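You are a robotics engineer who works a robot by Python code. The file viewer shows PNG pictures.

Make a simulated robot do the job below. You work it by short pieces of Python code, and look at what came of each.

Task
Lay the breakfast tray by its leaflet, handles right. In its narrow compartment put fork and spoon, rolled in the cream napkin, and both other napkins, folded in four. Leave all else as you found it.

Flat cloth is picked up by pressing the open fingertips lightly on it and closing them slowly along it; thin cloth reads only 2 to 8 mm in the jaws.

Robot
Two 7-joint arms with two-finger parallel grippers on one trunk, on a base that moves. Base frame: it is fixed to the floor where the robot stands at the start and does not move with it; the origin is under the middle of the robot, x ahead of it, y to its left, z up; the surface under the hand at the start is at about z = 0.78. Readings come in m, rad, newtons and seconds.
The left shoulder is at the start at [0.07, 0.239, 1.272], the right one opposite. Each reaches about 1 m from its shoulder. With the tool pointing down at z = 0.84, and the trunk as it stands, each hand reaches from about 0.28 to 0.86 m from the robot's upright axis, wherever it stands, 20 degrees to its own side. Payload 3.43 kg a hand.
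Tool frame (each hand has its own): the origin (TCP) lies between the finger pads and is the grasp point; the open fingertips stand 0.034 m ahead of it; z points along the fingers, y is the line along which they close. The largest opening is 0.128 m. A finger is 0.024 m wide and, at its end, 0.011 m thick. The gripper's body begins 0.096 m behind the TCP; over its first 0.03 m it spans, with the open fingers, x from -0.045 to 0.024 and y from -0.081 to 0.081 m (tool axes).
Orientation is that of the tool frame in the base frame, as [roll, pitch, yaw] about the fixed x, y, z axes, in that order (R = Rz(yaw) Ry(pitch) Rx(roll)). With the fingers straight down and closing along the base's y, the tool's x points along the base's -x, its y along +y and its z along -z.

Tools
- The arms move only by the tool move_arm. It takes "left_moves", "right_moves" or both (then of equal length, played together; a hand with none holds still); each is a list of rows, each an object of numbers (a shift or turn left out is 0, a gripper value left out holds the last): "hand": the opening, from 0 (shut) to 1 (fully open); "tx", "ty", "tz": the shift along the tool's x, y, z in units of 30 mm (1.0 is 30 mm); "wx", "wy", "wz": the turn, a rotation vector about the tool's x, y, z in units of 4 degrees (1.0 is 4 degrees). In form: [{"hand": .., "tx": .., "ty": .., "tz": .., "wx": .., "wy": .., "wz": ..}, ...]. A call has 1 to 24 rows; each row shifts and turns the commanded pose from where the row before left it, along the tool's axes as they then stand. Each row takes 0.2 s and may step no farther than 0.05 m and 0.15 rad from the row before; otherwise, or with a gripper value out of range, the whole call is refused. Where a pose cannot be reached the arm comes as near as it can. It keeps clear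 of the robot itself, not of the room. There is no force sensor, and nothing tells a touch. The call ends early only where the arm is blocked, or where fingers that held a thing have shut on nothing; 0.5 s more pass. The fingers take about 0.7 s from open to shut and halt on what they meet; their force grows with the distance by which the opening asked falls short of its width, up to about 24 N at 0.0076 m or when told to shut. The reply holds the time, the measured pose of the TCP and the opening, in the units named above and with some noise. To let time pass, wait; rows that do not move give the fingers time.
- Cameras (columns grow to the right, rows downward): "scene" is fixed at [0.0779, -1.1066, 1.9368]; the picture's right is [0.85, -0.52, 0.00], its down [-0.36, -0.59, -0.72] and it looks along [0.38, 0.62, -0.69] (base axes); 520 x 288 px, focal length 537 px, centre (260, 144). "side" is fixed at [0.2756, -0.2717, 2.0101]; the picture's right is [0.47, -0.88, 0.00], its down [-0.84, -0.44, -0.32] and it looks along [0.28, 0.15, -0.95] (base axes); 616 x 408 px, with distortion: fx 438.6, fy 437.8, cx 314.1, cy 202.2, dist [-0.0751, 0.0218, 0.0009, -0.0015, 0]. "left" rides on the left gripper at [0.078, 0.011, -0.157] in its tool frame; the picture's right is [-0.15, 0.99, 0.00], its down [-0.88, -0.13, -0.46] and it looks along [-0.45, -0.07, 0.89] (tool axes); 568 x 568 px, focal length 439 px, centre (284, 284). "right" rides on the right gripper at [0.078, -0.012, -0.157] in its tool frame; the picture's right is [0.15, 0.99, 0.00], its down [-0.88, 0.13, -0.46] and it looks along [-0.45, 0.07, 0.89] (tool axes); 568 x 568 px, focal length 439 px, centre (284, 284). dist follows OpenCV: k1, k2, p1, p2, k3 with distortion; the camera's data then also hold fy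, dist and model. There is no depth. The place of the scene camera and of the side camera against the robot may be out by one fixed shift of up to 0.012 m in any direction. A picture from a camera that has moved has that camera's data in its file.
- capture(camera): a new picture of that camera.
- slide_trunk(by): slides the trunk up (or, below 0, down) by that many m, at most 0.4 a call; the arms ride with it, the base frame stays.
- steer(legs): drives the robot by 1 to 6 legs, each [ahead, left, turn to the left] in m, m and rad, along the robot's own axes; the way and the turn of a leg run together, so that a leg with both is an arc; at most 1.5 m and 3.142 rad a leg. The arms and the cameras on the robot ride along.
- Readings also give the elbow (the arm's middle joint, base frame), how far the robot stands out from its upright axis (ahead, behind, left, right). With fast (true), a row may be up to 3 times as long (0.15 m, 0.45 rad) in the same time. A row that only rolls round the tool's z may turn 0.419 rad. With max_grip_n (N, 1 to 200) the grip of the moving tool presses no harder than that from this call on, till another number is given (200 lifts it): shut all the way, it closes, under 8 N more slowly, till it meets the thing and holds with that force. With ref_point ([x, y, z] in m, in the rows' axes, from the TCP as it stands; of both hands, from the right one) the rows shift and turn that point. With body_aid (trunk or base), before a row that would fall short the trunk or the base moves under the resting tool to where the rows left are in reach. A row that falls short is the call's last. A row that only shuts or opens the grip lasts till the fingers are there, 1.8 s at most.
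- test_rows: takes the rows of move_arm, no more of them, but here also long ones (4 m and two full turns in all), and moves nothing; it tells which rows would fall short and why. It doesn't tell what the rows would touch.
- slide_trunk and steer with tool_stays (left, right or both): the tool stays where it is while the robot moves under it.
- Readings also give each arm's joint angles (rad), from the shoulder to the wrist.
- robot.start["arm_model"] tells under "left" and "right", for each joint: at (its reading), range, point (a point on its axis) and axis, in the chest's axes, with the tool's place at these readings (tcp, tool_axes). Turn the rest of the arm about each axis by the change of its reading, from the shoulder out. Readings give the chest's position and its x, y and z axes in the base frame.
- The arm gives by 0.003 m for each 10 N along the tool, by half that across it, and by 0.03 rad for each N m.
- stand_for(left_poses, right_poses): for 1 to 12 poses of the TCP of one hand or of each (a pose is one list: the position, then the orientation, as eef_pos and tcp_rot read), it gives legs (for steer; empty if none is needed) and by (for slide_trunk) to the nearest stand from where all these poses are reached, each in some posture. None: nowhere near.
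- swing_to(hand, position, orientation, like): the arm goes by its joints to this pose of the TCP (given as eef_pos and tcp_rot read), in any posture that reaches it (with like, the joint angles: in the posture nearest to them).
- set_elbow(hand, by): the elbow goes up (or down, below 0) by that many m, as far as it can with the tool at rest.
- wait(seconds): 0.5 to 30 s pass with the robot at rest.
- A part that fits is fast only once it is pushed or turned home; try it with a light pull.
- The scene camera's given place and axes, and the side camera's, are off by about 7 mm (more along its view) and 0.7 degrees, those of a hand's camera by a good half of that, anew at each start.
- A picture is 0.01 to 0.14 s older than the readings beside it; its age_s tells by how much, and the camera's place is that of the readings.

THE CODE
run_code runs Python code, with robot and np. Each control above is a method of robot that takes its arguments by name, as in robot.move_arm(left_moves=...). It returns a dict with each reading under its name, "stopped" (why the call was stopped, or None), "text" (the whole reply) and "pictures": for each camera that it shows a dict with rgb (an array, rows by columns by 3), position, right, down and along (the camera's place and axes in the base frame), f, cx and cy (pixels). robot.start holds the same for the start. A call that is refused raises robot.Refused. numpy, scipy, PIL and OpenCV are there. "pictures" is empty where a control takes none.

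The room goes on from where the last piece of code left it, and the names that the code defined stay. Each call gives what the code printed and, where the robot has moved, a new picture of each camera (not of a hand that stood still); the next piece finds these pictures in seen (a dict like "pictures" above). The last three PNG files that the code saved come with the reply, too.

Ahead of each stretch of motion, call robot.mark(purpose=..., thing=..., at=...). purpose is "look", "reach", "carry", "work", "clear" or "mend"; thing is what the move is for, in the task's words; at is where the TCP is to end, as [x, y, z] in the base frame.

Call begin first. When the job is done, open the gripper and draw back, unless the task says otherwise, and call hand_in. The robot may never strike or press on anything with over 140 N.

Request:
begin()

```text
The code runs in /workdir/runs/start0.
t: 0.0
left_eef_pos: [0.6852, 0.2287, 1.0418]
left_tcp_rot: [3.14, -0.002, 3.142]
left_finger_gap: 0.1281
left_joint angles: [1.19, 0.501, -0.873, 1.484, 1.154, -2.014, 0.768]
left_elbow: [0.438, 0.423, 1.147]
right_eef_pos: [0.306, -0.4726, 0.9762]
right_tcp_rot: [3.14, -0.002, 3.142]
right_finger_gap: 0.1281
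right_joint angles: [0.466, 1.798, -0.845, 2.445, -1.724, 1.178, -2.379]
right_elbow: [0.057, -0.662, 1.347]
trunk travel left (down, up): [-0.752, 0.188]
robot x, y, heading: [-0.0051, -0.0023, 0.005]
stands out: [0.74, 0.3, 0.51, 0.74]
chest position: [0.004, -0.0014, 1.2716]
chest axes: [[1.0, 0.0, -0.0032], [0.0, 1.0, 0.0011], [0.0032, -0.0011, 1.0]]
at 0 s; pictures: scene, right, left, side
```

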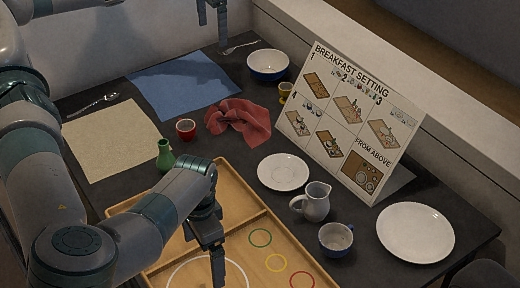

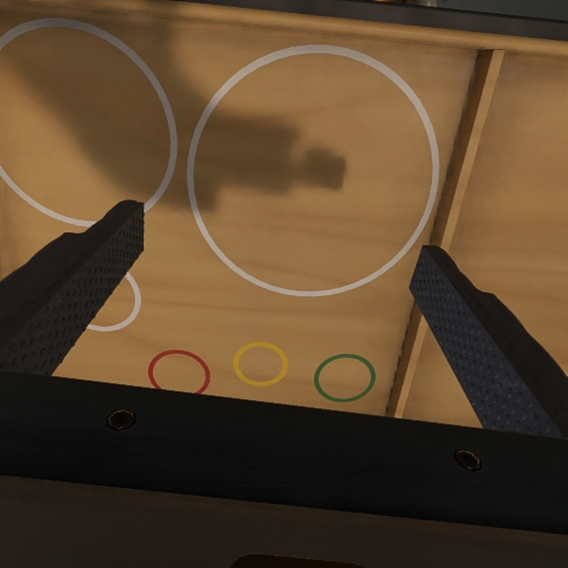

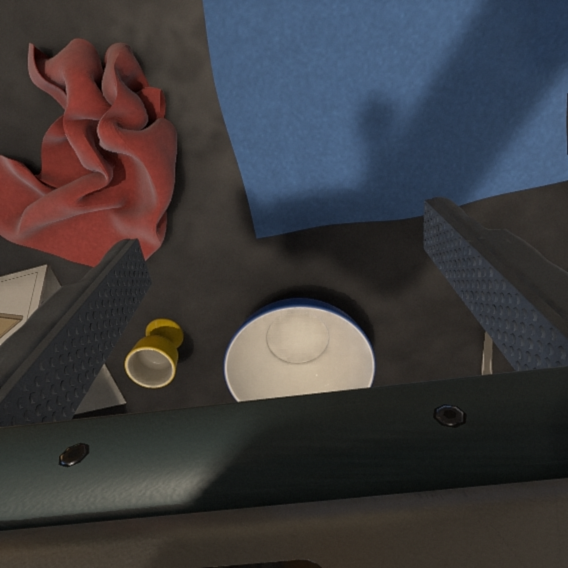

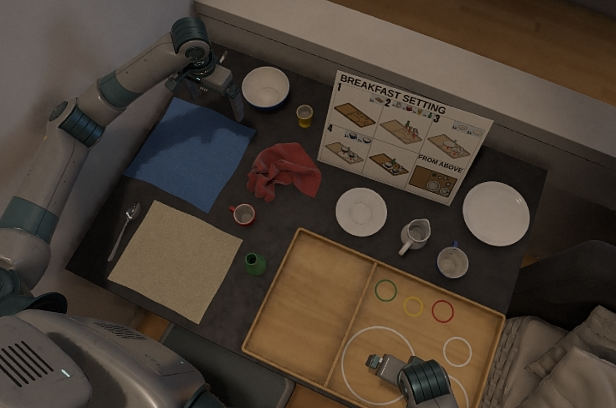

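```python
from PIL import Image
import cv2, json
print(robot.start.keys())
P=robot.start['pictures']
for k,v in P.items():
    print(k,{a:(b if a!='rgb' else b.shape) for a,b in v.items()})
def crop(img,box,s,name):
    im=Image.fromarray(img).crop(box)
    im=im.resize((int(im.width*s),int(im.height*s)),Image.LANCZOS); im.save(name)
crop(P['side']['rgb'],(310,60,500,215),6,'a.png')
crop(P['scene']['rgb'],(270,35,430,215),6,'b.png')
crop(P['side']['rgb'],(0,0,616,408),2.5,'c.png')
print(robot.start['arm_model'])
```

```text
dict_keys(['stopped', 'text', 't', 'left_eef_pos', 'left_tcp_rot', 'left_finger_gap', 'left_joint angles', 'left_elbow', 'right_eef_pos', 'right_tcp_rot', 'right_finger_gap', 'right_joint angles', 'right_elbow', 'trunk travel left (down, up)', 'robot x, y, heading', 'stands out', 'chest position', 'chest axes', 'pictures', 'arm_model'])
scene {'position': array([ 0.0779, -1.1066,  1.9368]), 'right': array([ 0.855 , -0.5186,  0.    ]), 'down': array([-0.3573, -0.589 , -0.7248]), 'along': array([ 0.3759,  0.6197, -0.6889]), 'f': 537.4, 'cx': 260.0, 'cy': 144.0, 'age_s': 0.085, 'rgb': (288, 520, 3)}
right {'position': array([ 0.2293, -0.4844,  1.1326]), 'right': array([-0.1474,  0.9891,  0.0011]), 'down': array([0.8808, 0.1308, 0.455 ]), 'along': array([ 0.4499,  0.068 , -0.8904]), 'f': 438.9, 'cx': 284.0, 'cy': 284.0, 'age_s': 0.094, 'rgb': (568, 568, 3)}
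left {'position': array([0.6068, 0.2395, 1.2001]), 'right': array([ 1.457e-01,  9.893e-01, -3.000e-04]), 'down': array([ 0.8808, -0.1295,  0.4555]), 'along': array([ 0.4505, -0.0666, -0.8903]), 'f': 438.9, 'cx': 284.0, 'cy': 284.0, 'age_s': 0.081, 'rgb': (568, 568, 3)}
side {'position': array([ 0.2756, -0.2717,  2.0101]), 'right': array([ 0.4676, -0.8839,  0.    ]), 'down': array([-0.8371, -0.4428, -0.3212]), 'along': array([ 0.2839,  0.1502, -0.947 ]), 'f': 438.6, 'cx': 314.1, 'cy': 202.2, 'fy': 437.8, 'dist': array([-0.0751,  0.0218,  0.0009, -0.0015,  0.    ]), 'model': 'radial', 'age_s': 0.092, 'rgb': (408, 616, 3)}
{'left': {'at': [1.19014, 0.50108, -0.87266, 1.48266, 1.15279, -2.01324, 0.76742], 'range': [[-1.15192, 2.96706], [-0.40143, 2.56563], [-2.56563, 2.56563], [0.03491, 2.51327], [-2.86234, 2.86234], [-2.00713, 2.00713], [-3.00197, 3.00197]], 'point': [[0.066, 0.1647, 0.0004], [0.066, 0.2408, 0.0003], [0.1708, 0.3025, -0.0413], [0.4341, 0.4246, -0.1233], [0.5288, 0.3746, -0.0886], [0.6773, 0.2312, 0.0103], [0.6776, 0.2312, -0.0447]], 'axis': [[0.0, -1.0, 0.0011], [0.3687, 0.001, 0.9296], [-0.8153, -0.48, 0.3239], [0.0047, -0.5647, -0.8253], [-0.6485, 0.6265, -0.4324], [-0.6938, -0.7202, -0.0029], [-0.0054, 0.0011, 1.0]], 'slides': [False, False, False, False, False, False, False], 'tcp': [0.6786, 0.231, -0.2257], 'tool_axes': [[-1.0, -0.0008, -0.0054], [-0.0008, 1.0, -0.0011], [0.0054, -0.0011, -1.0]]}, 'right': {'at': [0.466, 1.79804, -0.84456, 2.44538, -1.72473, 1.17862, -2.37853], 'range': [[-1.15192, 2.96706], [-0.40143, 2.56563], [-2.56563, 2.56563], [0.03491, 2.51327], [-2.86234, 2.86234], [-2.00713, 2.00713], [-3.00197, 3.00197]], 'point': [[0.066, -0.1619, 0.0007], [0.066, -0.238, 0.0008], [0.0529, -0.3632, 0.0268], [0.0524, -0.6608, 0.076], [0.1454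, -0.6166, 0.0306], [0.2986, -0.4704, -0.0561], [0.2989, -0.4704, -0.1111]], 'axis': [[0.0, -1.0, 0.0011], [-0.8919, -0.0005, -0.4521], [-0.1019, -0.9741, 0.202], [0.3744, 0.1506, 0.915], [0.6693, 0.639, -0.3791], [-0.6916, 0.7223, -0.0036], [0.0049, -0.0002, -1.0]], 'slides': [False, False, False, False, False, False, False], 'tcp': [0.2998, -0.4704, -0.2921], 'tool_axes': [[-1.0, -0.0007, -0.0049], [-0.0007, 1.0, -0.0002], [0.0049, -0.0002, -1.0]]}}
at 0 s; pictures: a.png, b.png, c.png
```

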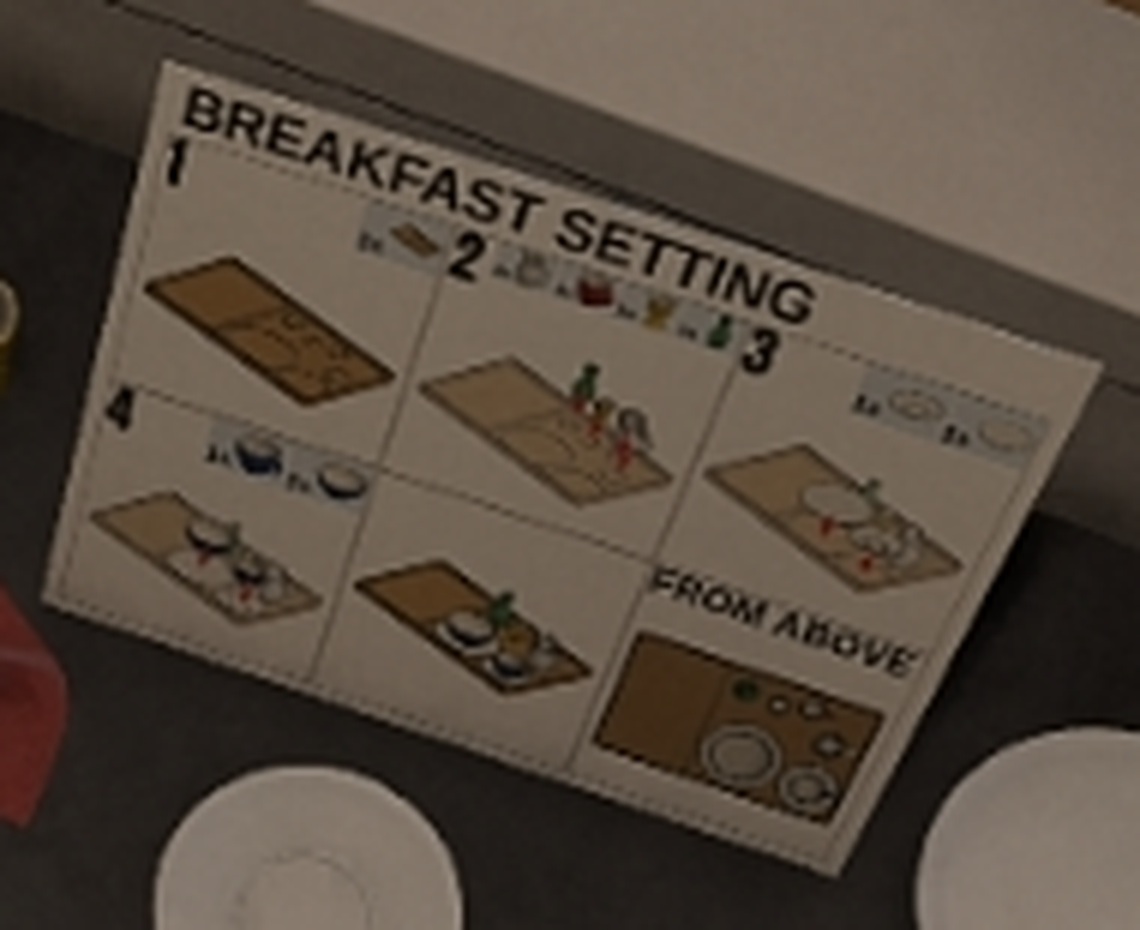

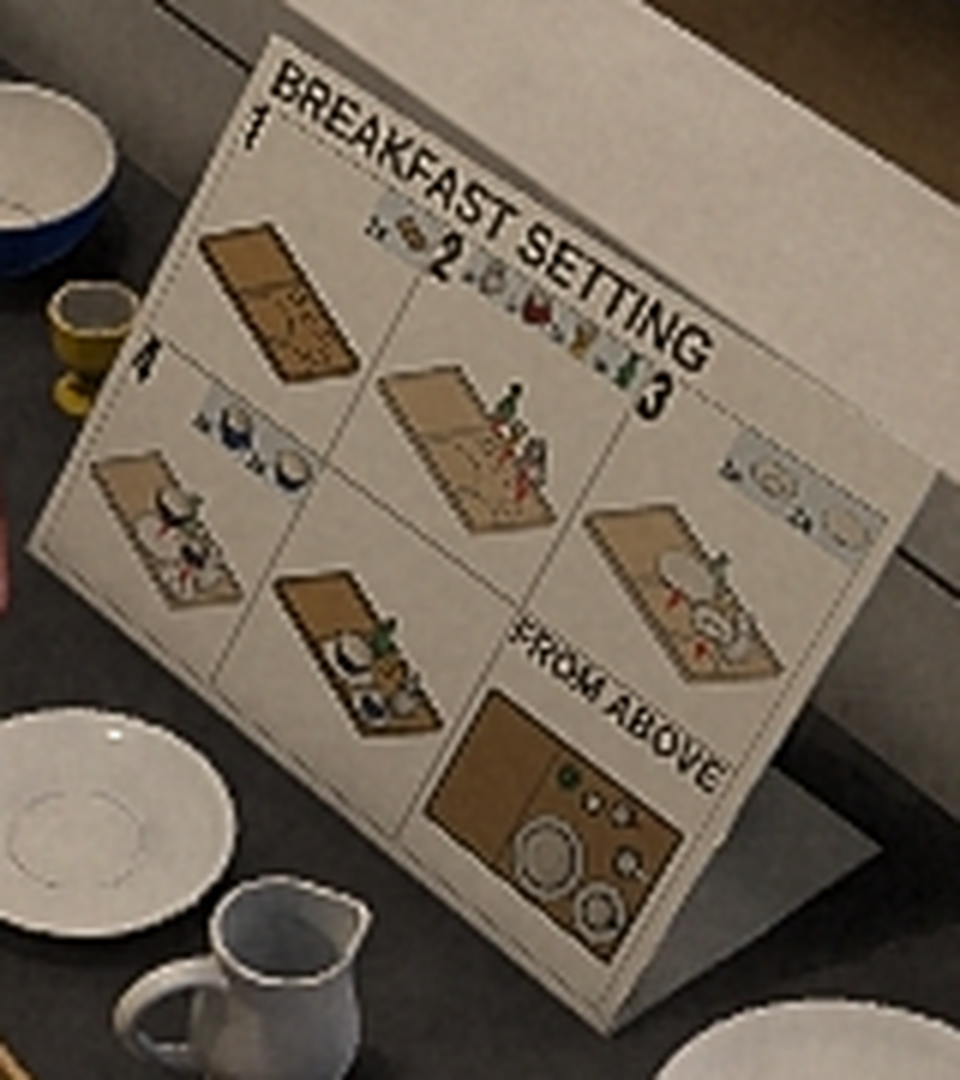

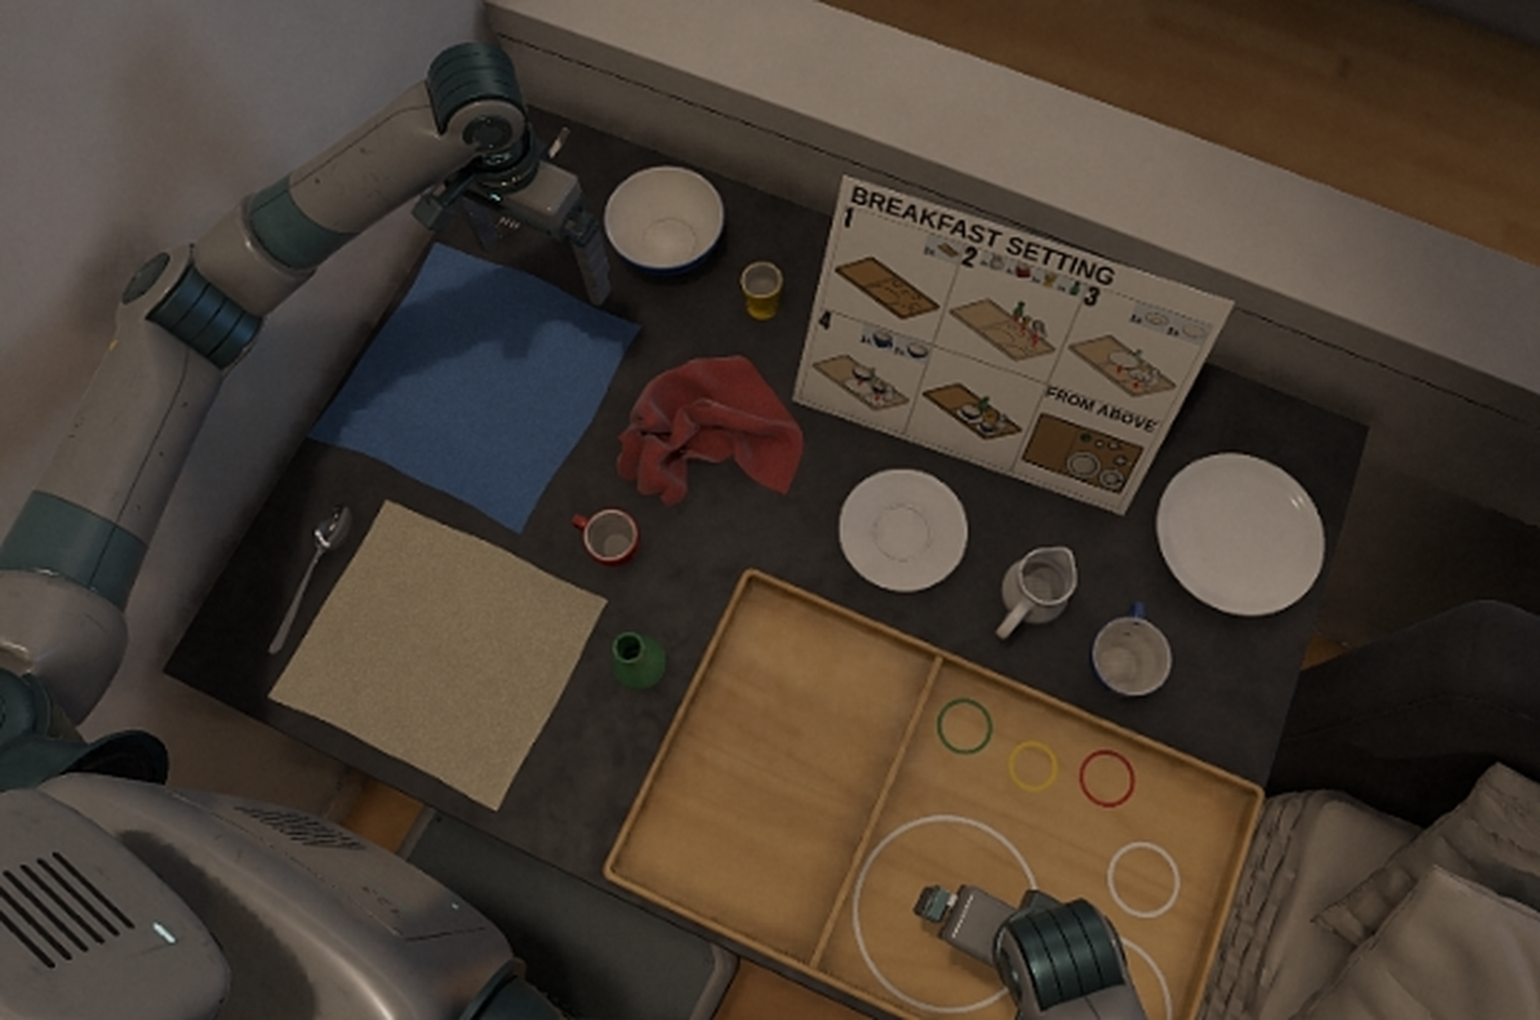

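```python
from scipy.spatial.transform import Rotation as Rot
def cap(c):
    r=robot.capture(camera=c); return r['pictures'][c]
def avg(c,n=8):
    ps=[cap(c) for _ in range(n)]
    p=dict(ps[-1]); p['rgb']=np.clip(np.mean([q['rgb'].astype(float) for q in ps],0),0,255).round().astype(np.uint8)
    p['position']=np.mean([q['position'] for q in ps],0)
    return p
def camR(p): 
    R=np.array([p['right'],p['down'],p['along']],float)
    u,s,vt=np.linalg.svd(R); return u@vt
def Kof(p): return np.array([[p['f'],0,p['cx']],[0,p.get('fy',p['f']),p['cy']],[0,0,1.]])
def proj(p,X):
    X=np.asarray(X,float); sh=X.shape[:-1]; Xc=(X.reshape(-1,3)-p['position'])@camR(p).T
    x=Xc[:,0]/Xc[:,2]; y=Xc[:,1]/Xc[:,2]
    if 'dist' in p:
        k1,k2,p1,p2,k3=p['dist']; r2=x*x+y*y; rad=1+k1*r2+k2*r2**2+k3*r2**3
        x,y=x*rad+2*p1*x*y+p2*(r2+2*x*x), y*rad+p1*(r2+2*y*y)+2*p2*x*y
    return np.stack([p['f']*x+p['cx'],p.get('fy',p['f'])*y+p['cy']],-1).reshape(sh+(2,))
def ray(p,uv):
    uv=np.asarray(uv,float).reshape(-1,1,2)
    n=cv2.undistortPoints(uv,Kof(p),np.array(p.get('dist',np.zeros(5)),float)).reshape(-1,2)
    d=np.c_[n,np.ones(len(n))]@camR(p); return d/np.linalg.norm(d,axis=1,keepdims=True)
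def onz(p,uv,z):
    d=ray(p,uv); t=(z-p['position'][2])/d[:,2]; X=p['position']+d*t[:,None]
    return X[0] if np.ndim(uv)==1 else X
def tri(*obs):
    A=np.zeros((3,3));b=np.zeros(3)
    for p,uv in obs:
        d=ray(p,uv)[0]; M=np.eye(3)-np.outer(d,d); A+=M; b+=M@p['position']
    X=np.linalg.solve(A,b)
    return X,[np.round(proj(p,X)-np.array(uv),1) for p,uv in obs]
def gain(img,g=1.5): return np.clip(255*(img/255.)**(1/g),0,255).astype(np.uint8)
def zoom(p,box,s,name,g=1.3,grid=10,pts=None):
    im=Image.fromarray(gain(p['rgb'],g)).crop(box); im=im.resize((int(im.width*s),int(im.height*s)),Image.BICUBIC)
    a=np.array(im)
    if grid:
        for u in range((box[0]//grid+1)*grid,box[2],grid):
            x=int((u-box[0]+.5)*s); cv2.line(a,(x,0),(x,8),(255,255,0),1); cv2.putText(a,str(u),(x-12,20),0,0.38,(255,255,0),1)
        for v in range((box[1]//grid+1)*grid,box[3],grid):
            y=int((v-box[1]+.5)*s); cv2.line(a,(0,y),(8,y),(255,255,0),1); cv2.putText(a,str(v),(10,y+4),0,0.38,(255,255,0),1)
    if pts is not None:
        for q in np.reshape(pts,(-1,2)):
            cv2.circle(a,(int((q[0]-box[0]+.5)*s),int((q[1]-box[1]+.5)*s)),1,(0,255,255),-1)
    Image.fromarray(a).save(name)
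def ortho(p,z,xr,yr,res=0.001,name=None,g=1.3,step=0.05,pts=None):
    # picture up = +x, picture left = +y
    xs=np.arange(xr[1],xr[0],-res); ys=np.arange(yr[1],yr[0],-res)
    X=np.stack(np.broadcast_arrays(xs[:,None],ys[None,:],z),-1)
    uv=proj(p,X).astype(np.float32)
    a=cv2.remap(gain(p['rgb'],g),uv[...,0],uv[...,1],cv2.INTER_CUBIC)
    raw=a.copy()
    if name:
        b=a.copy()
        for x in np.arange(np.ceil(xr[0]/step)*step,xr[1],step):
            r=int(round((xr[1]-x)/res)); cv2.line(b,(0,r),(b.shape[1],r),(255,255,255),1)
        for y in np.arange(np.ceil(yr[0]/step)*step,yr[1],step):
            c=int(round((yr[1]-y)/res)); cv2.line(b,(c,0),(c,b.shape[0]),(255,255,255),1)
        a=cv2.addWeighted(a,.82,b,.18,0)
        for x in np.arange(np.ceil(xr[0]/step)*step,xr[1],step):
            r=int(round((xr[1]-x)/res)); cv2.putText(a,'%.2f'%x,(2,r-2),0,0.4,(255,255,0),1)
        for y in np.arange(np.ceil(yr[0]/step)*step,yr[1],step):
            c=int(round((yr[1]-y)/res)); cv2.putText(a,'%.2f'%y,(c-14,12),0,0.4,(255,255,0),1)
        if pts is not None:
            for q in pts: cv2.circle(a,(int(round((yr[1]-q[1])/res)),int(round((xr[1]-q[0])/res))),2,(0,255,255),-1)
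        Image.fromarray(a).save(name)
    return raw
S0={c:avg(c,12) for c in ['scene','side','left','right']}
zoom(S0['side'],(310,60,500,215),7,'a.png',grid=0)
zoom(S0['scene'],(0,0,520,288),3,'b.png',grid=20)
ortho(S0['side'],0.78,(0.1,1.05),(-0.8,0.65),0.001,'c.png')
```

```text
at 0 s; pictures: a.png, b.png, c.png
```

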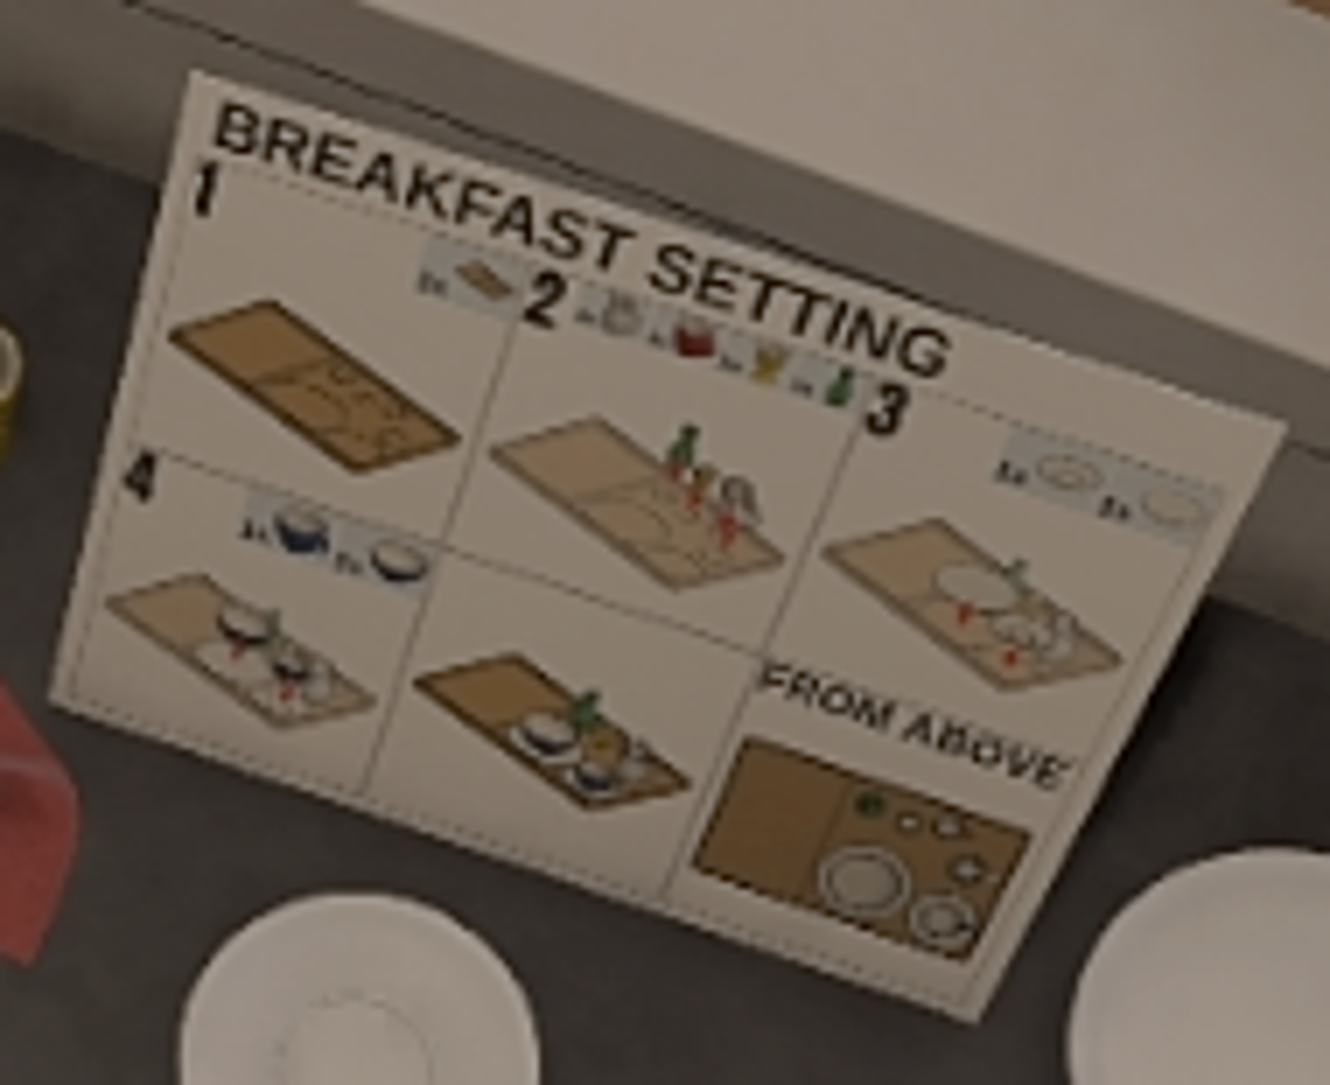

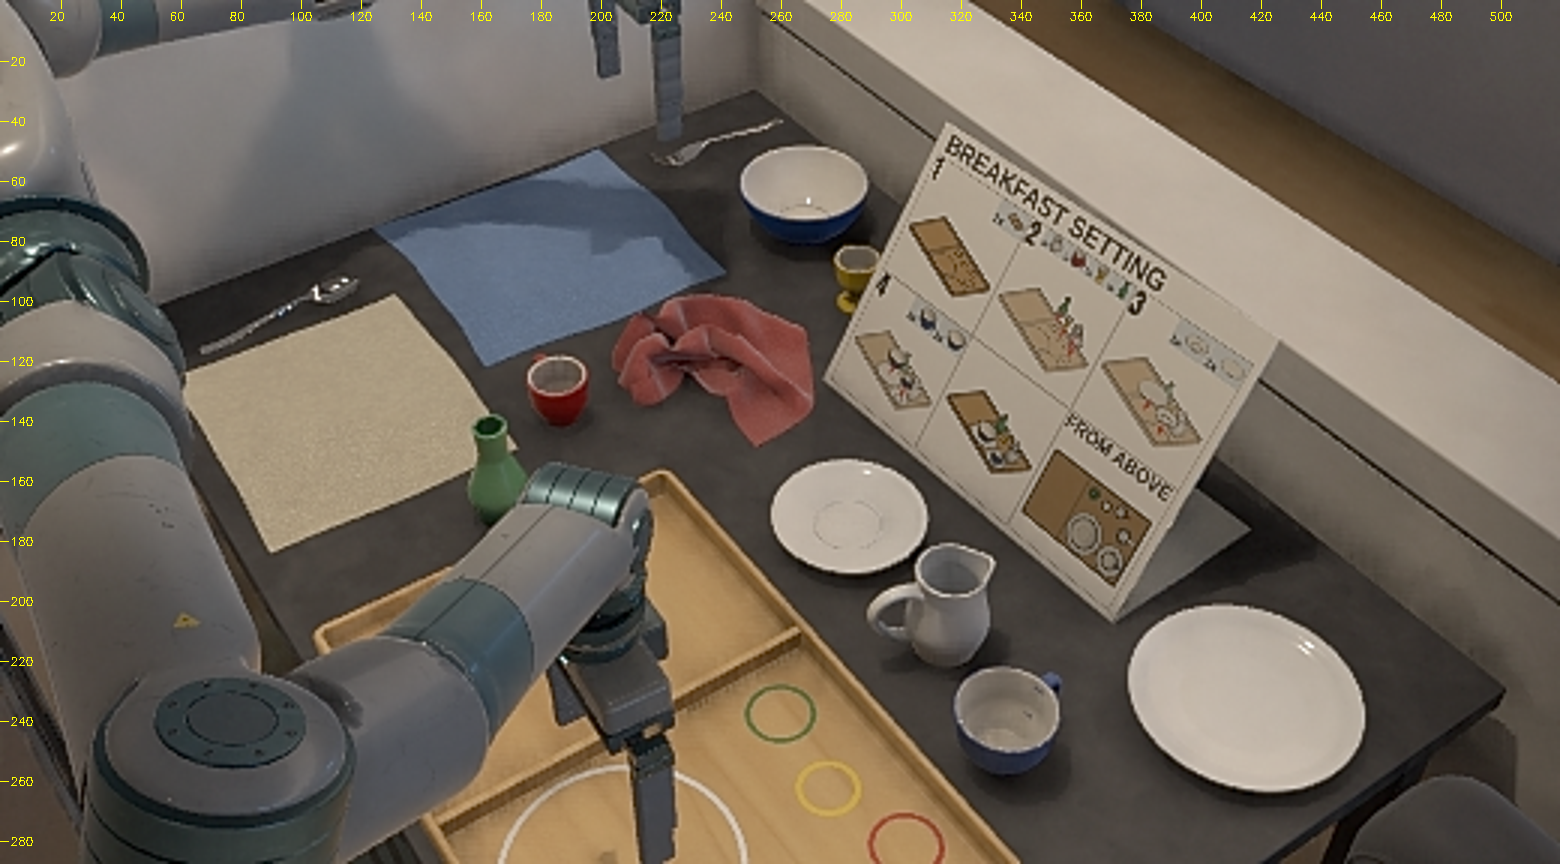

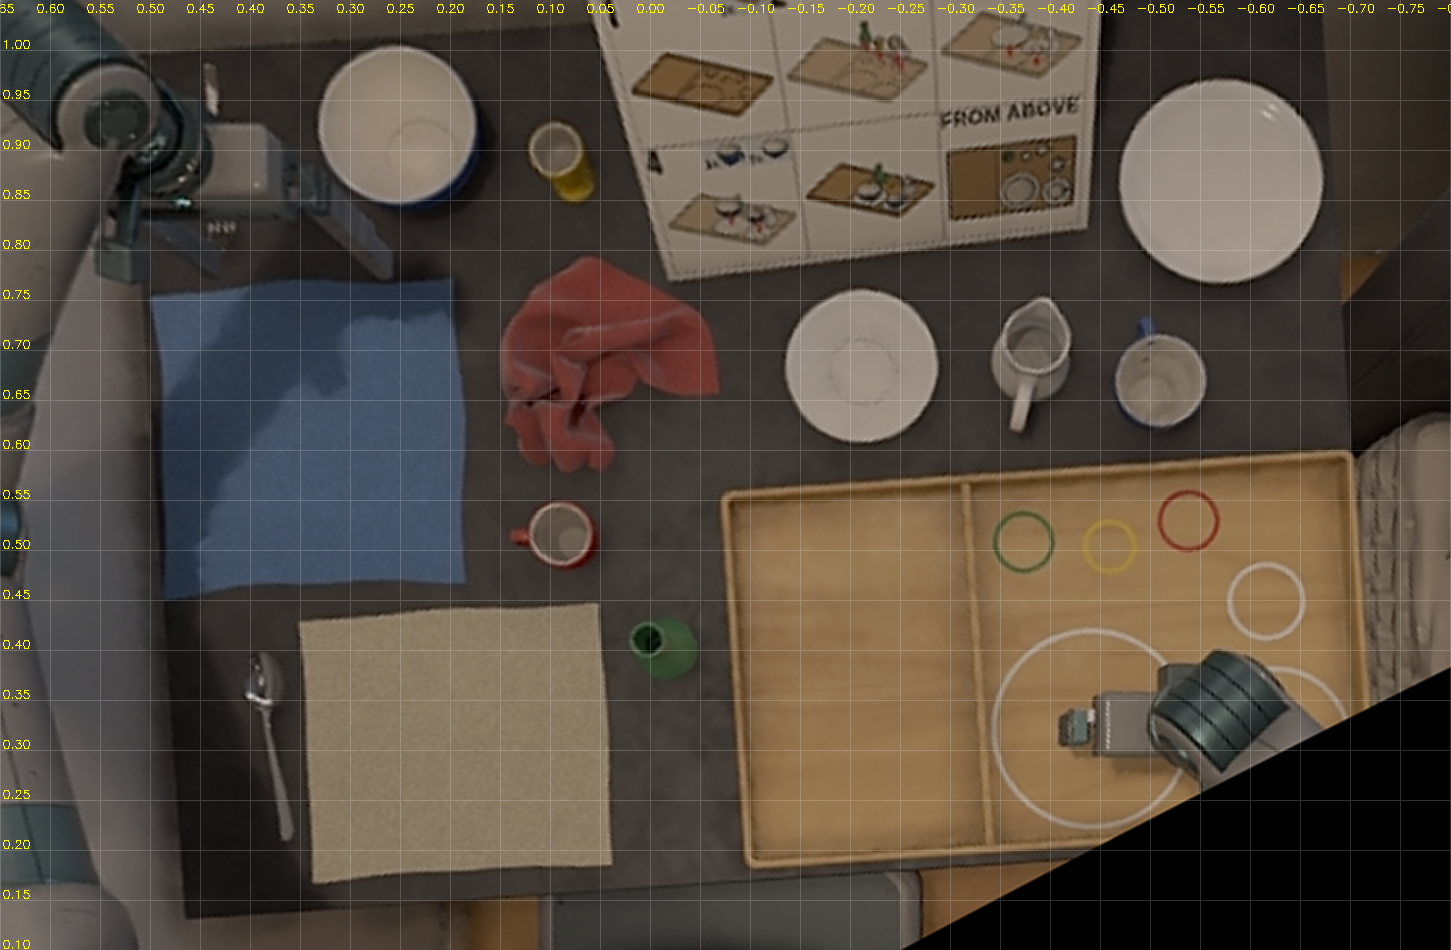

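```python
zoom(S0['side'],(50,30,330,340),4.5,'a.png',grid=10)
zoom(S0['side'],(230,160,560,408),4.5,'b.png',grid=10)
zoom(S0['left'],(0,0,568,440),2.5,'c.png',grid=20)
```

```text
at 0 s; pictures: a.png, b.png, c.png
```

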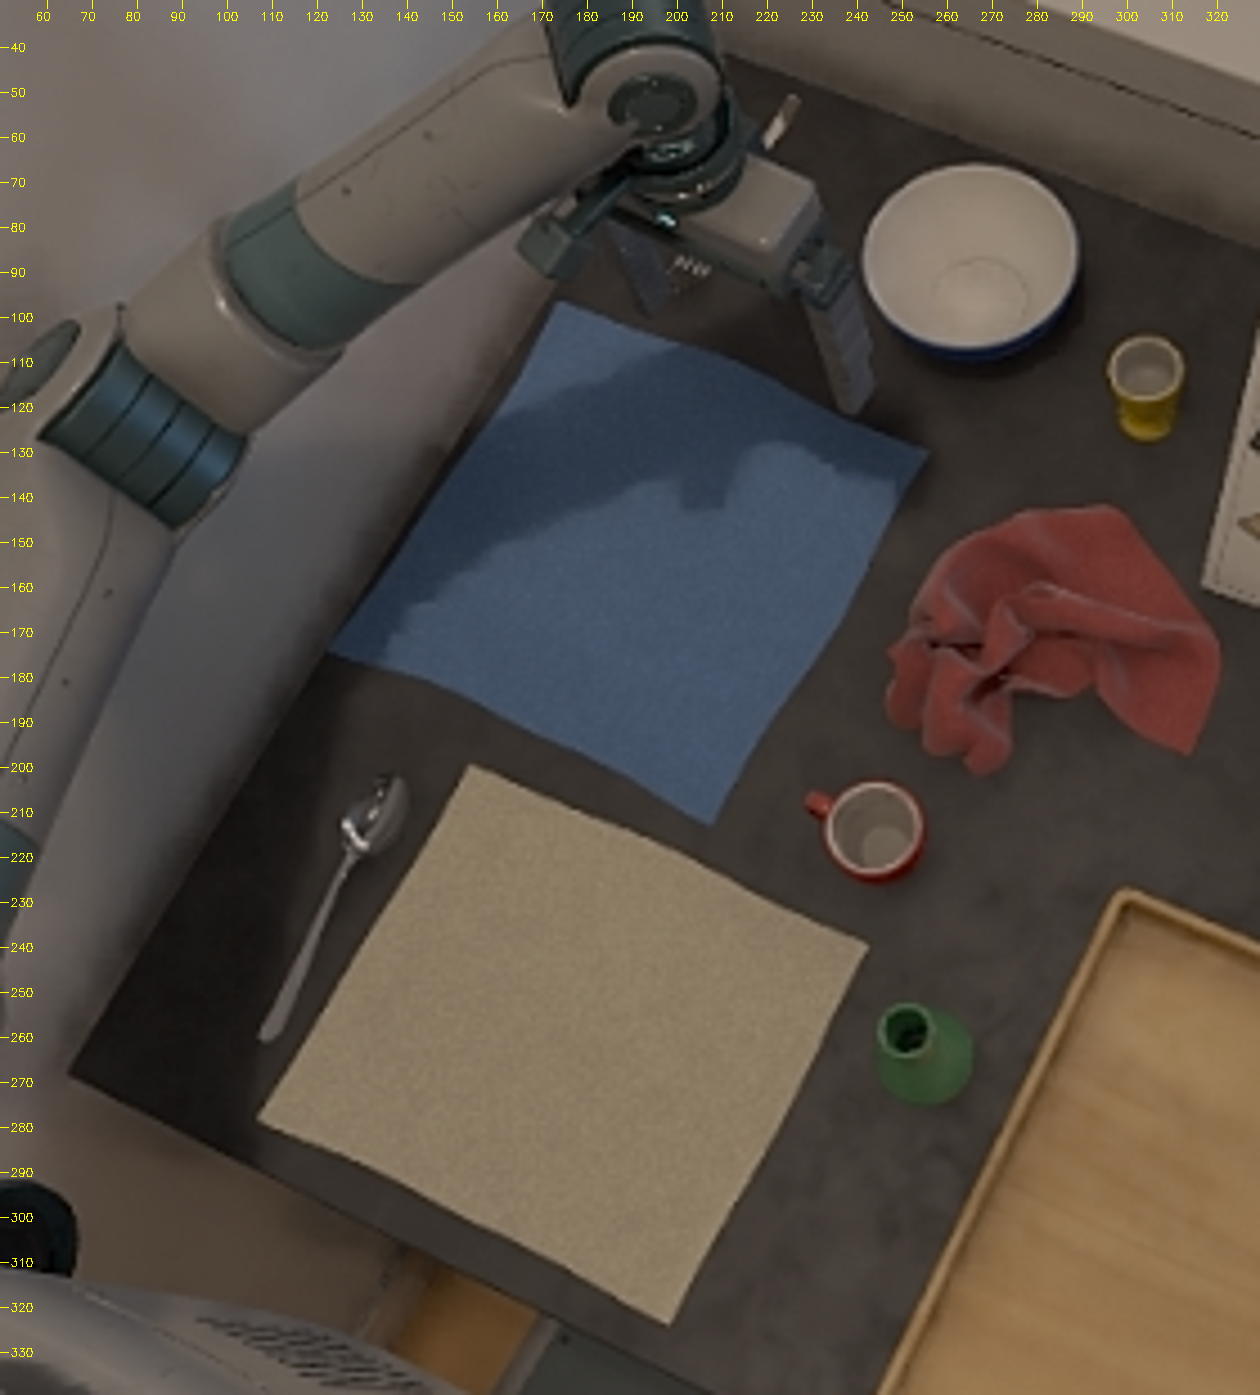

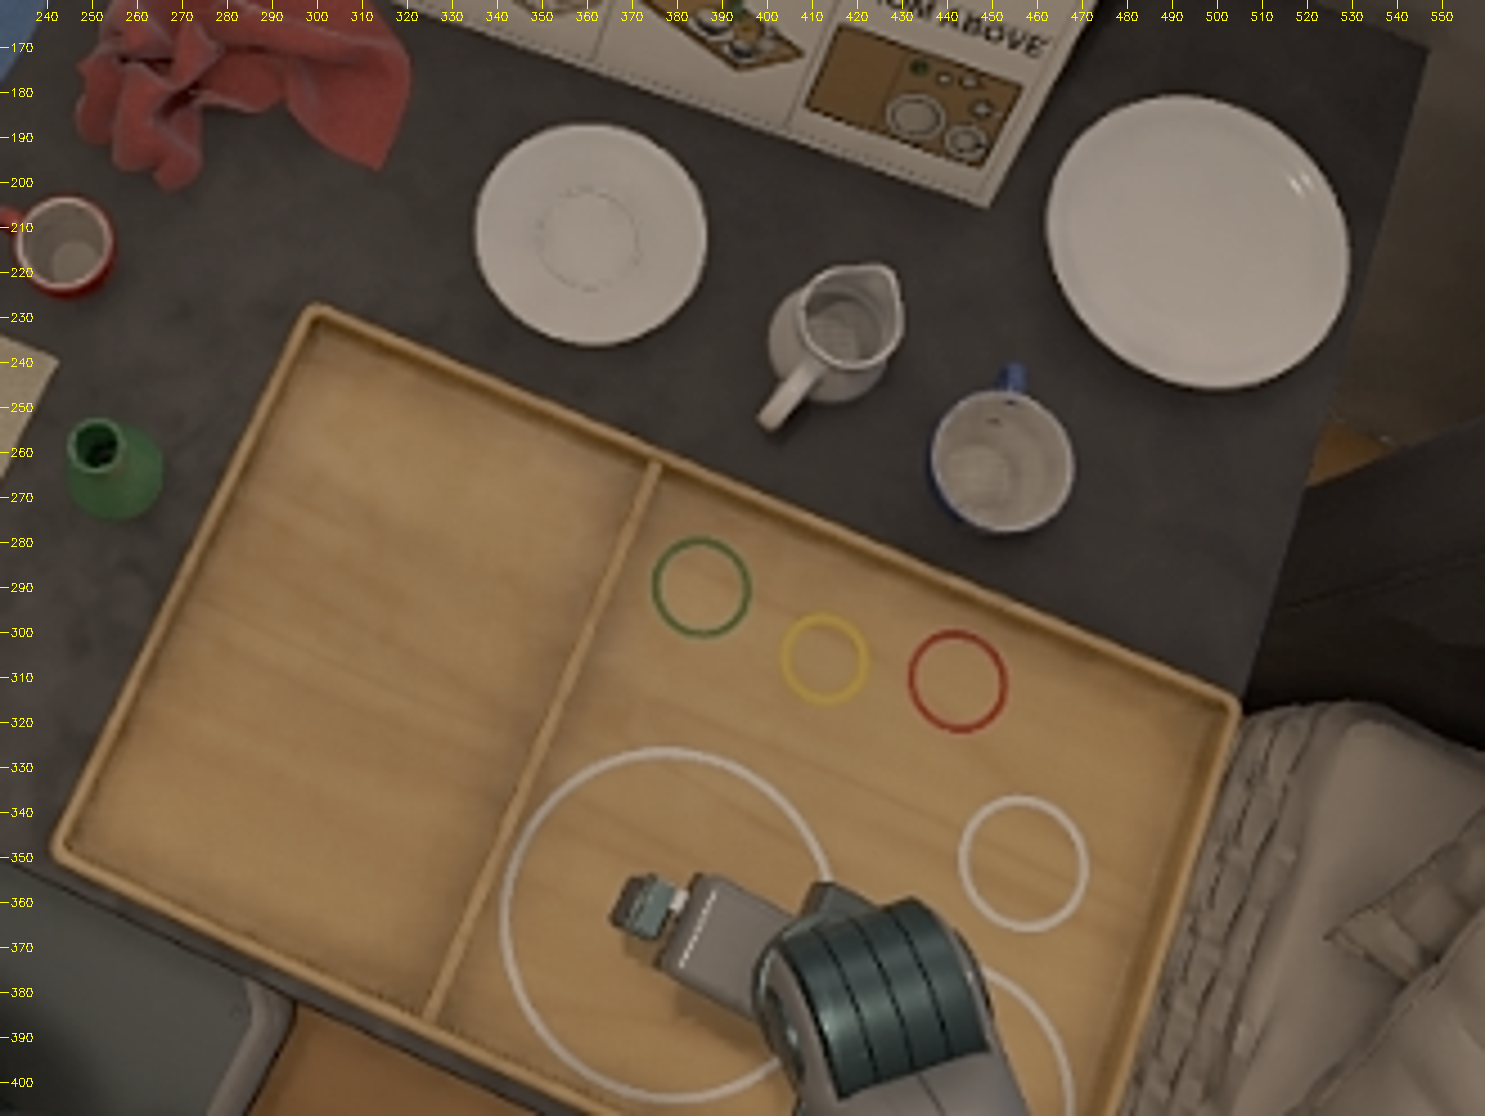

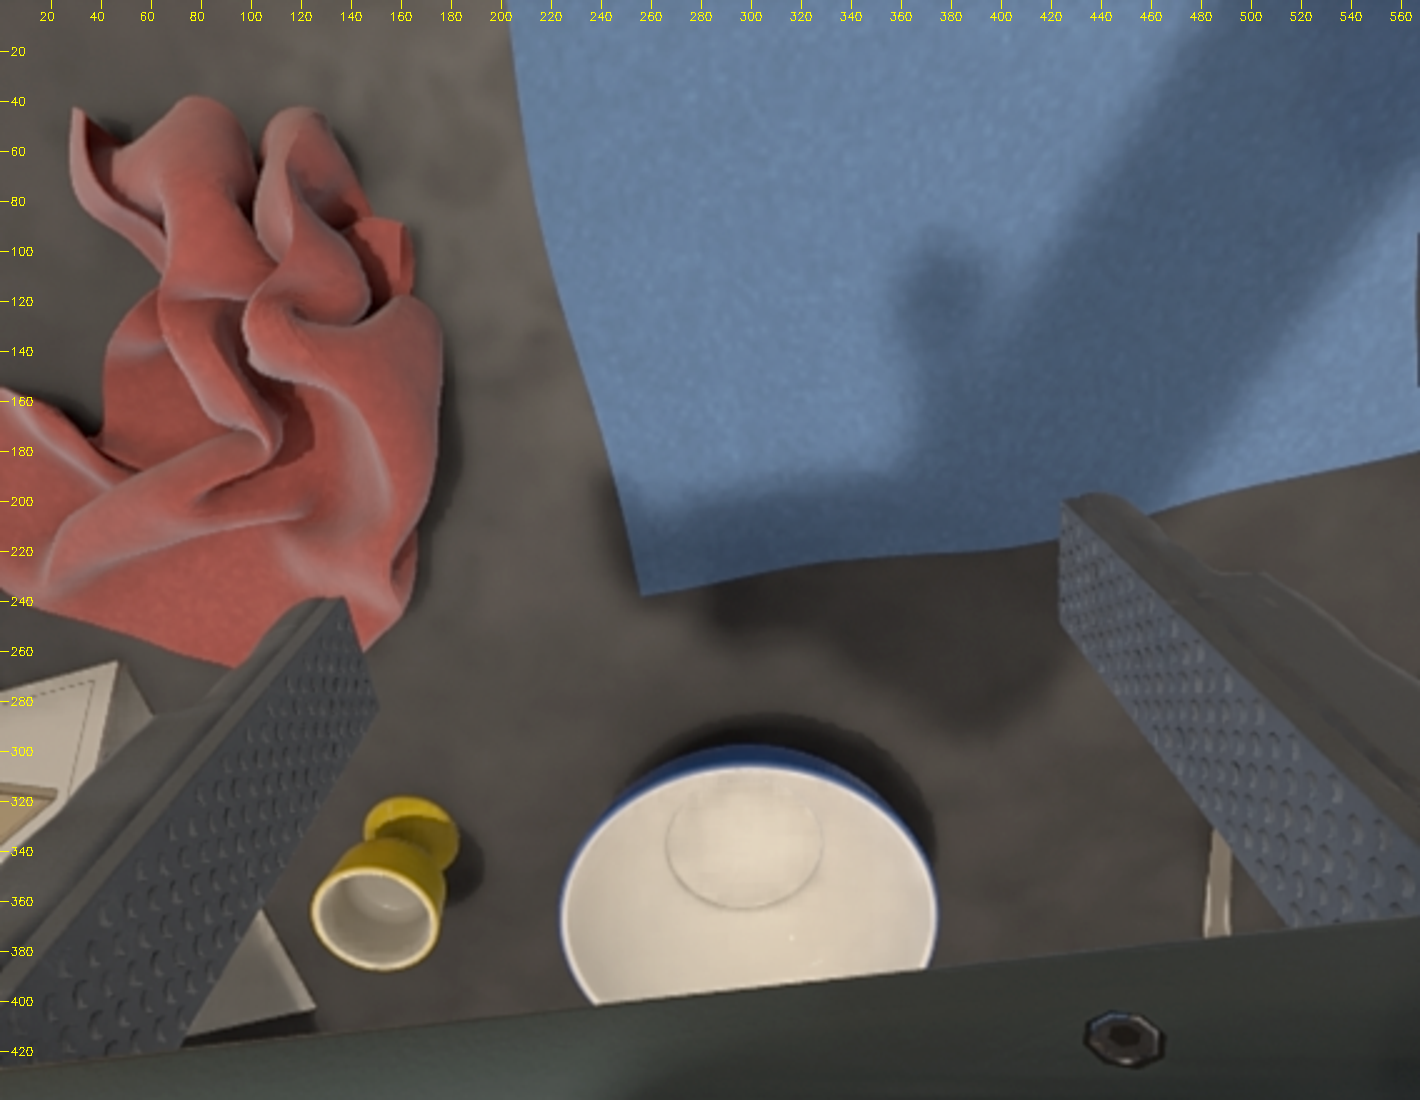

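```python
def px(box,s,X,Y): return (box[0]+X/s-.5, box[1]+Y/s-.5)
A=lambda X,Y:px((50,30),4.5,X,Y); B=lambda X,Y:px((230,160),4.5,X,Y); C=lambda X,Y:px((0,0),3,X,Y); L=lambda X,Y:px((0,0),2.5,X,Y)
OB={'bFL':{'side':A(557,301),'scene':C(599,149)},
'bFR':{'side':A(929,453),'scene':C(727,272),'left':L(641,596)},
'bNR':{'side':A(712,825),'scene':C(486,366)},
'bNL':{'side':A(327,651),'scene':C(373,229)},
'cFL':{'side':A(470,765),'scene':C(395,295)},
'cFR':{'side':A(868,945),'scene':C(519,449)},
'cNR':{'side':A(670,1325),'scene':C(272,552)},
'rC':{'side':A(1191,755),'scene':C(756,446)},
'egg':{'side':A(1146,368),'scene':C(857,261),'left':L(376,918)},
'bowl':{'side':A(971,256),'scene':C(804,183)},
'rcup':{'side':A(874,828),'scene':C(557,376)},
'vase':{'side':A(905,1029),'scene':C(490,425)},
'lBL':{'side':A(1203,586),'scene':C(824,378),'left':L(117,662)},
'lBR':{'side':B(988,208),'scene':C(1115,622)},
'tFR':{'side':B(1428,47),'scene':C(1505,690)},
'spoonend':{'side':A(266,1042),'scene':C(201,351)},
'forkend':{'side':A(796,96),'scene':C(781,122)},
'Rg':{'side':B(701,587),'scene':C(780,713),'right':(344.7,377.3)},
'Ry':{'side':B(824,658),'scene':C(828,788),'right':(260,363.5)},
'Rr':{'side':B(957,681),'scene':C(906,843),'right':(178.8,373)},
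'saucer':{'side':B(591,234),'scene':C(849,515)},
'plate':{'side':B(1198,241),'scene':C(1246,697)},
'bcup':{'side':B(1002,461),'scene':C(1007,710)},
}
for k,o in OB.items():
    X,r=tri(*[(S0[c],uv) for c,uv in o.items()]); print(k,X.round(4),r)
zoom(S0['right'],(0,0,568,440),2.5,'c.png',grid=20)
```

```text
bFL [0.7627 0.4921 0.7904] [array([ 2.9, -3. ]), array([-3.4,  1.1])]
bFR [0.7713 0.1882 0.791 ] [array([ 2.1, -0.6]), array([-4.6,  1.6]), array([ 1.6, 11.5])]
bNR [0.475  0.1774 0.7947] [array([ 2.2, -2.2]), array([-2.8,  0.6])]
bNL [0.4579 0.4726 0.7974] [array([ 2.8, -2.4]), array([-3.1,  0.5])]
cFL [0.4349 0.3392 0.7986] [array([ 2.4, -2.2]), array([-2.8,  0.5])]
cFR [0.4547 0.049  0.7872] [array([ 2.1, -2.2]), array([-2.8,  0.7])]
cNR [0.1937 0.0319 0.7978] [array([ 1.8, -1.8]), array([-2.3,  0.3])]
rC [ 0.6653 -0.0722  0.7847] [array([ 1.9, -2.1]), array([-2.6,  1. ])]
egg [0.8712 0.0673 0.8466] [array([2.9, 0.2]), array([-4.2,  1.6]), array([ 4.3, 10.1])]
bowl [0.9019 0.2222 0.8475] [array([ 2.5, -3. ]), array([-3.1,  1.5])]
rcup [0.5128 0.0687 0.8449] [array([ 2.3, -2.4]), array([-2.9,  0.8])]
vase [ 0.4056 -0.0259  0.9053] [array([ 2.3, -2.4]), array([-3. ,  0.7])]
lBL [ 0.7673 -0.0282  0.795 ] [array([ 2.1, -0.1]), array([-4.7,  1.6]), array([ 2.7, 11.4])]
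lBR [ 0.8343 -0.4406  0.7756] [array([ 2.1, -2.3]), array([-3. ,  1.5])]
tFR [ 1.0987 -0.6767  0.7587] [array([ 1.6, -1.6]), array([-2.2,  1.3])]
spoonend [0.2197 0.3439 0.8095] [array([ 2.3, -2. ]), array([-2.6,  0.2])]
forkend [1.0035 0.4432 0.7754] [array([ 2.4, -2.9]), array([-3. ,  1.4])]
Rg [ 0.5141 -0.3744  0.7755] [array([ 1. , -1.3]), array([-2.1,  3.3]), array([3.6, 6.1])]
Ry [ 0.5088 -0.462   0.7763] [array([ 1.4, -0.7]), array([-2. ,  3.3]), array([4.8, 6.3])]
Rr [ 0.533  -0.5417  0.7783] [array([ 1.7, -0.4]), array([-2.3,  3.8]), array([5.5, 7.8])]
saucer [ 0.6859 -0.2149  0.7986] [array([ 2. , -2.3]), array([-2.8,  1.2])]
plate [ 0.8734 -0.5726  0.7848] [array([ 1.8, -1.9]), array([-2.6,  1.3])]
bcup [ 0.6589 -0.5014  0.8346] [array([ 1.7, -1.9]), array([-2.5,  1.1])]
at 0 s; pictures: c.png
```

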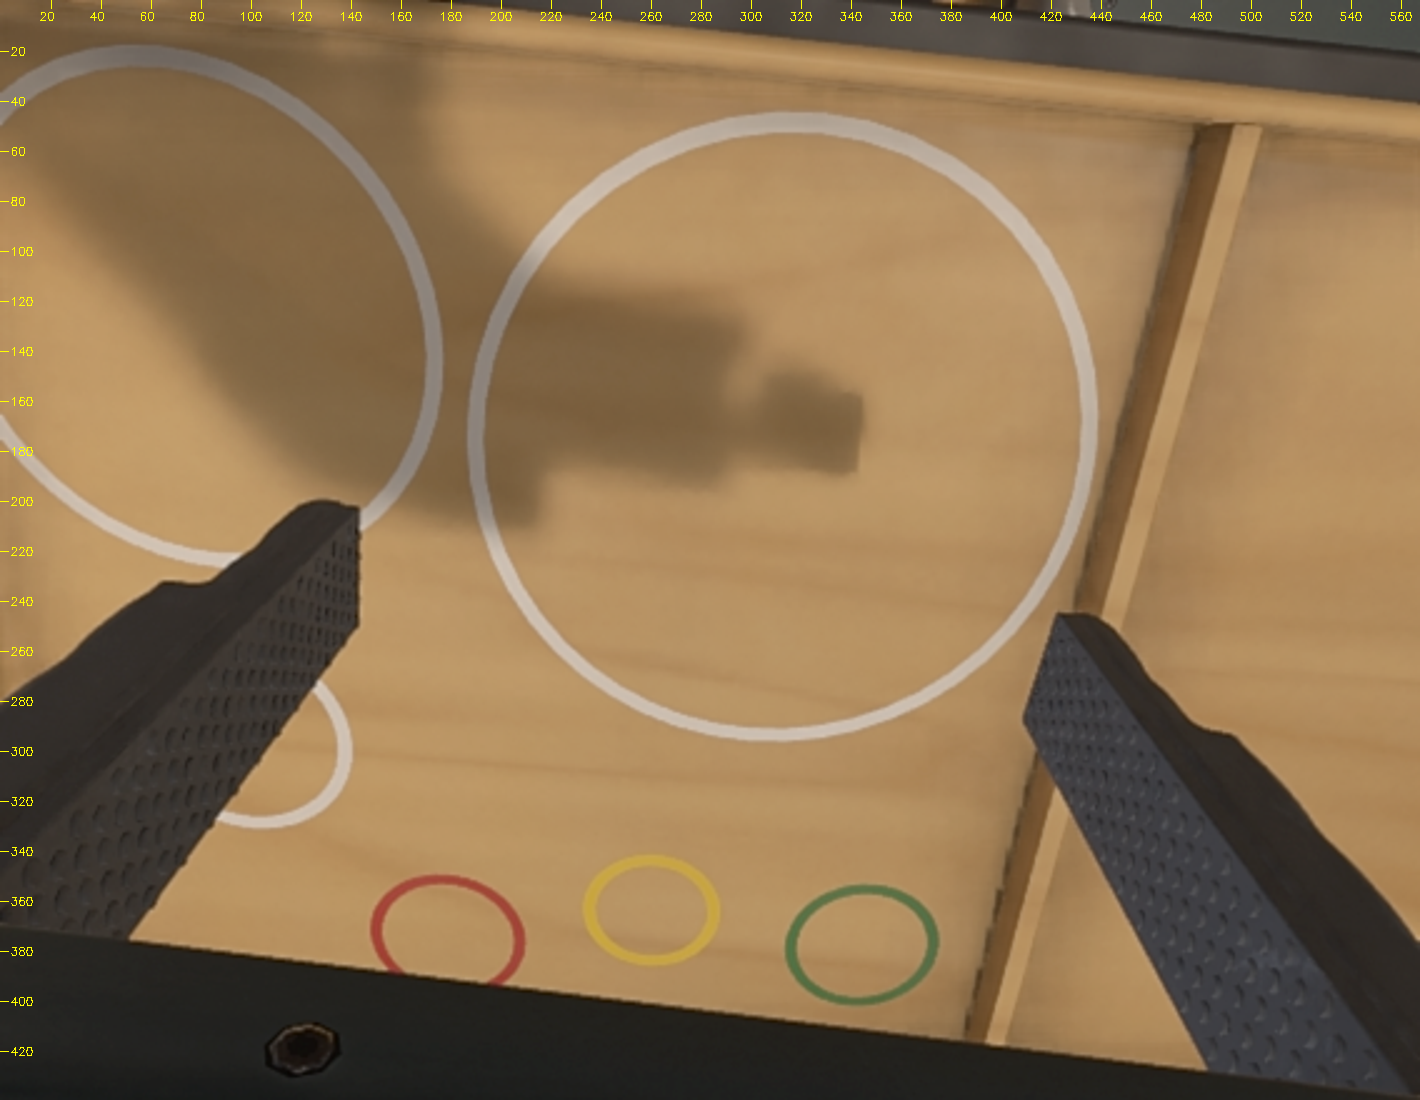

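```python
from scipy.optimize import least_squares
st=robot.start
def Rof(rpy): return Rot.from_euler('xyz',rpy).as_matrix()
def pose(r,h): return np.array(r[h+'_eef_pos'],float),Rof(r[h+'_tcp_rot'])
FT={'right':[((.012,-.064,.034),L(359,509)),((-.012,-.064,.034),L(359,626)),((.012,.064,.034),L(1058,614)),((-.012,.064,.034),L(1023,719))],
    'left':[((.012,-.064,.034),L(344,598)),((-.012,-.064,.034),L(379,707)),((.012,.064,.034),L(1062,500)),((-.012,.064,.034),L(1059,620))]}
r0=robot.capture(camera='left')
print({k:v for k,v in r0.items() if k not in('pictures','text')})
for h in FT:
    p,R=pose(st,h)
    print(h,R.T@(S0[h]['position']-p), (camR(S0[h])@R).round(3))
    for q,uv in FT[h]: print(h,q,proj(S0[h],p+R@np.array(q)).round(1),np.round(uv,1))
pts={c:[] for c in ['side','scene']}
for h in FT:
    p,R=pose(st,h)
    for sx in(-1,1):
        for sy in(-1,1):
            for yy in (.064,.075):
                for c in pts: pts[c].append(proj(S0[c],p+R@np.array([sx*.012,sy*yy,.034])))
zoom(S0['side'],(160,40,270,135),10,'a.png',g=1.8,pts=pts['side'])
zoom(S0['scene'],(180,0,280,70),12,'b.png',pts=pts['scene'])
zoom(S0['scene'],(160,200,260,288),12,'c.png',pts=pts['scene'])
```

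```text
{'stopped': None, 'taken': ''}
right [ 0.07701745 -0.01151989 -0.15626482] [[ 0.147  0.989  0.001]
 [-0.88   0.131 -0.457]
 [-0.452  0.066  0.89 ]]
right (0.012, -0.064, 0.034) [146.1 201.8] [143.1 203.1]
right (-0.012, -0.064, 0.034) [145.8 251.1] [143.1 249.9]
right (0.012, 0.064, 0.034) [424.7 241.4] [422.7 245.1]
right (-0.012, 0.064, 0.034) [410.4 286.8] [408.7 287.1]
left [ 0.07871204  0.01108379 -0.15812544] [[-0.146  0.989  0.002]
 [-0.88  -0.129 -0.457]
 [-0.452 -0.068  0.889]]
left (0.012, -0.064, 0.034) [147.3 242.5] [137.1 238.7]
left (-0.012, -0.064, 0.034) [161.2 287.3] [151.1 282.3]
left (0.012, 0.064, 0.034) [422.7 203.9] [424.3 199.5]
left (-0.012, 0.064, 0.034) [422.9 252.6] [423.1 247.5]
at 0 s; pictures: a.png, b.png, c.png
```

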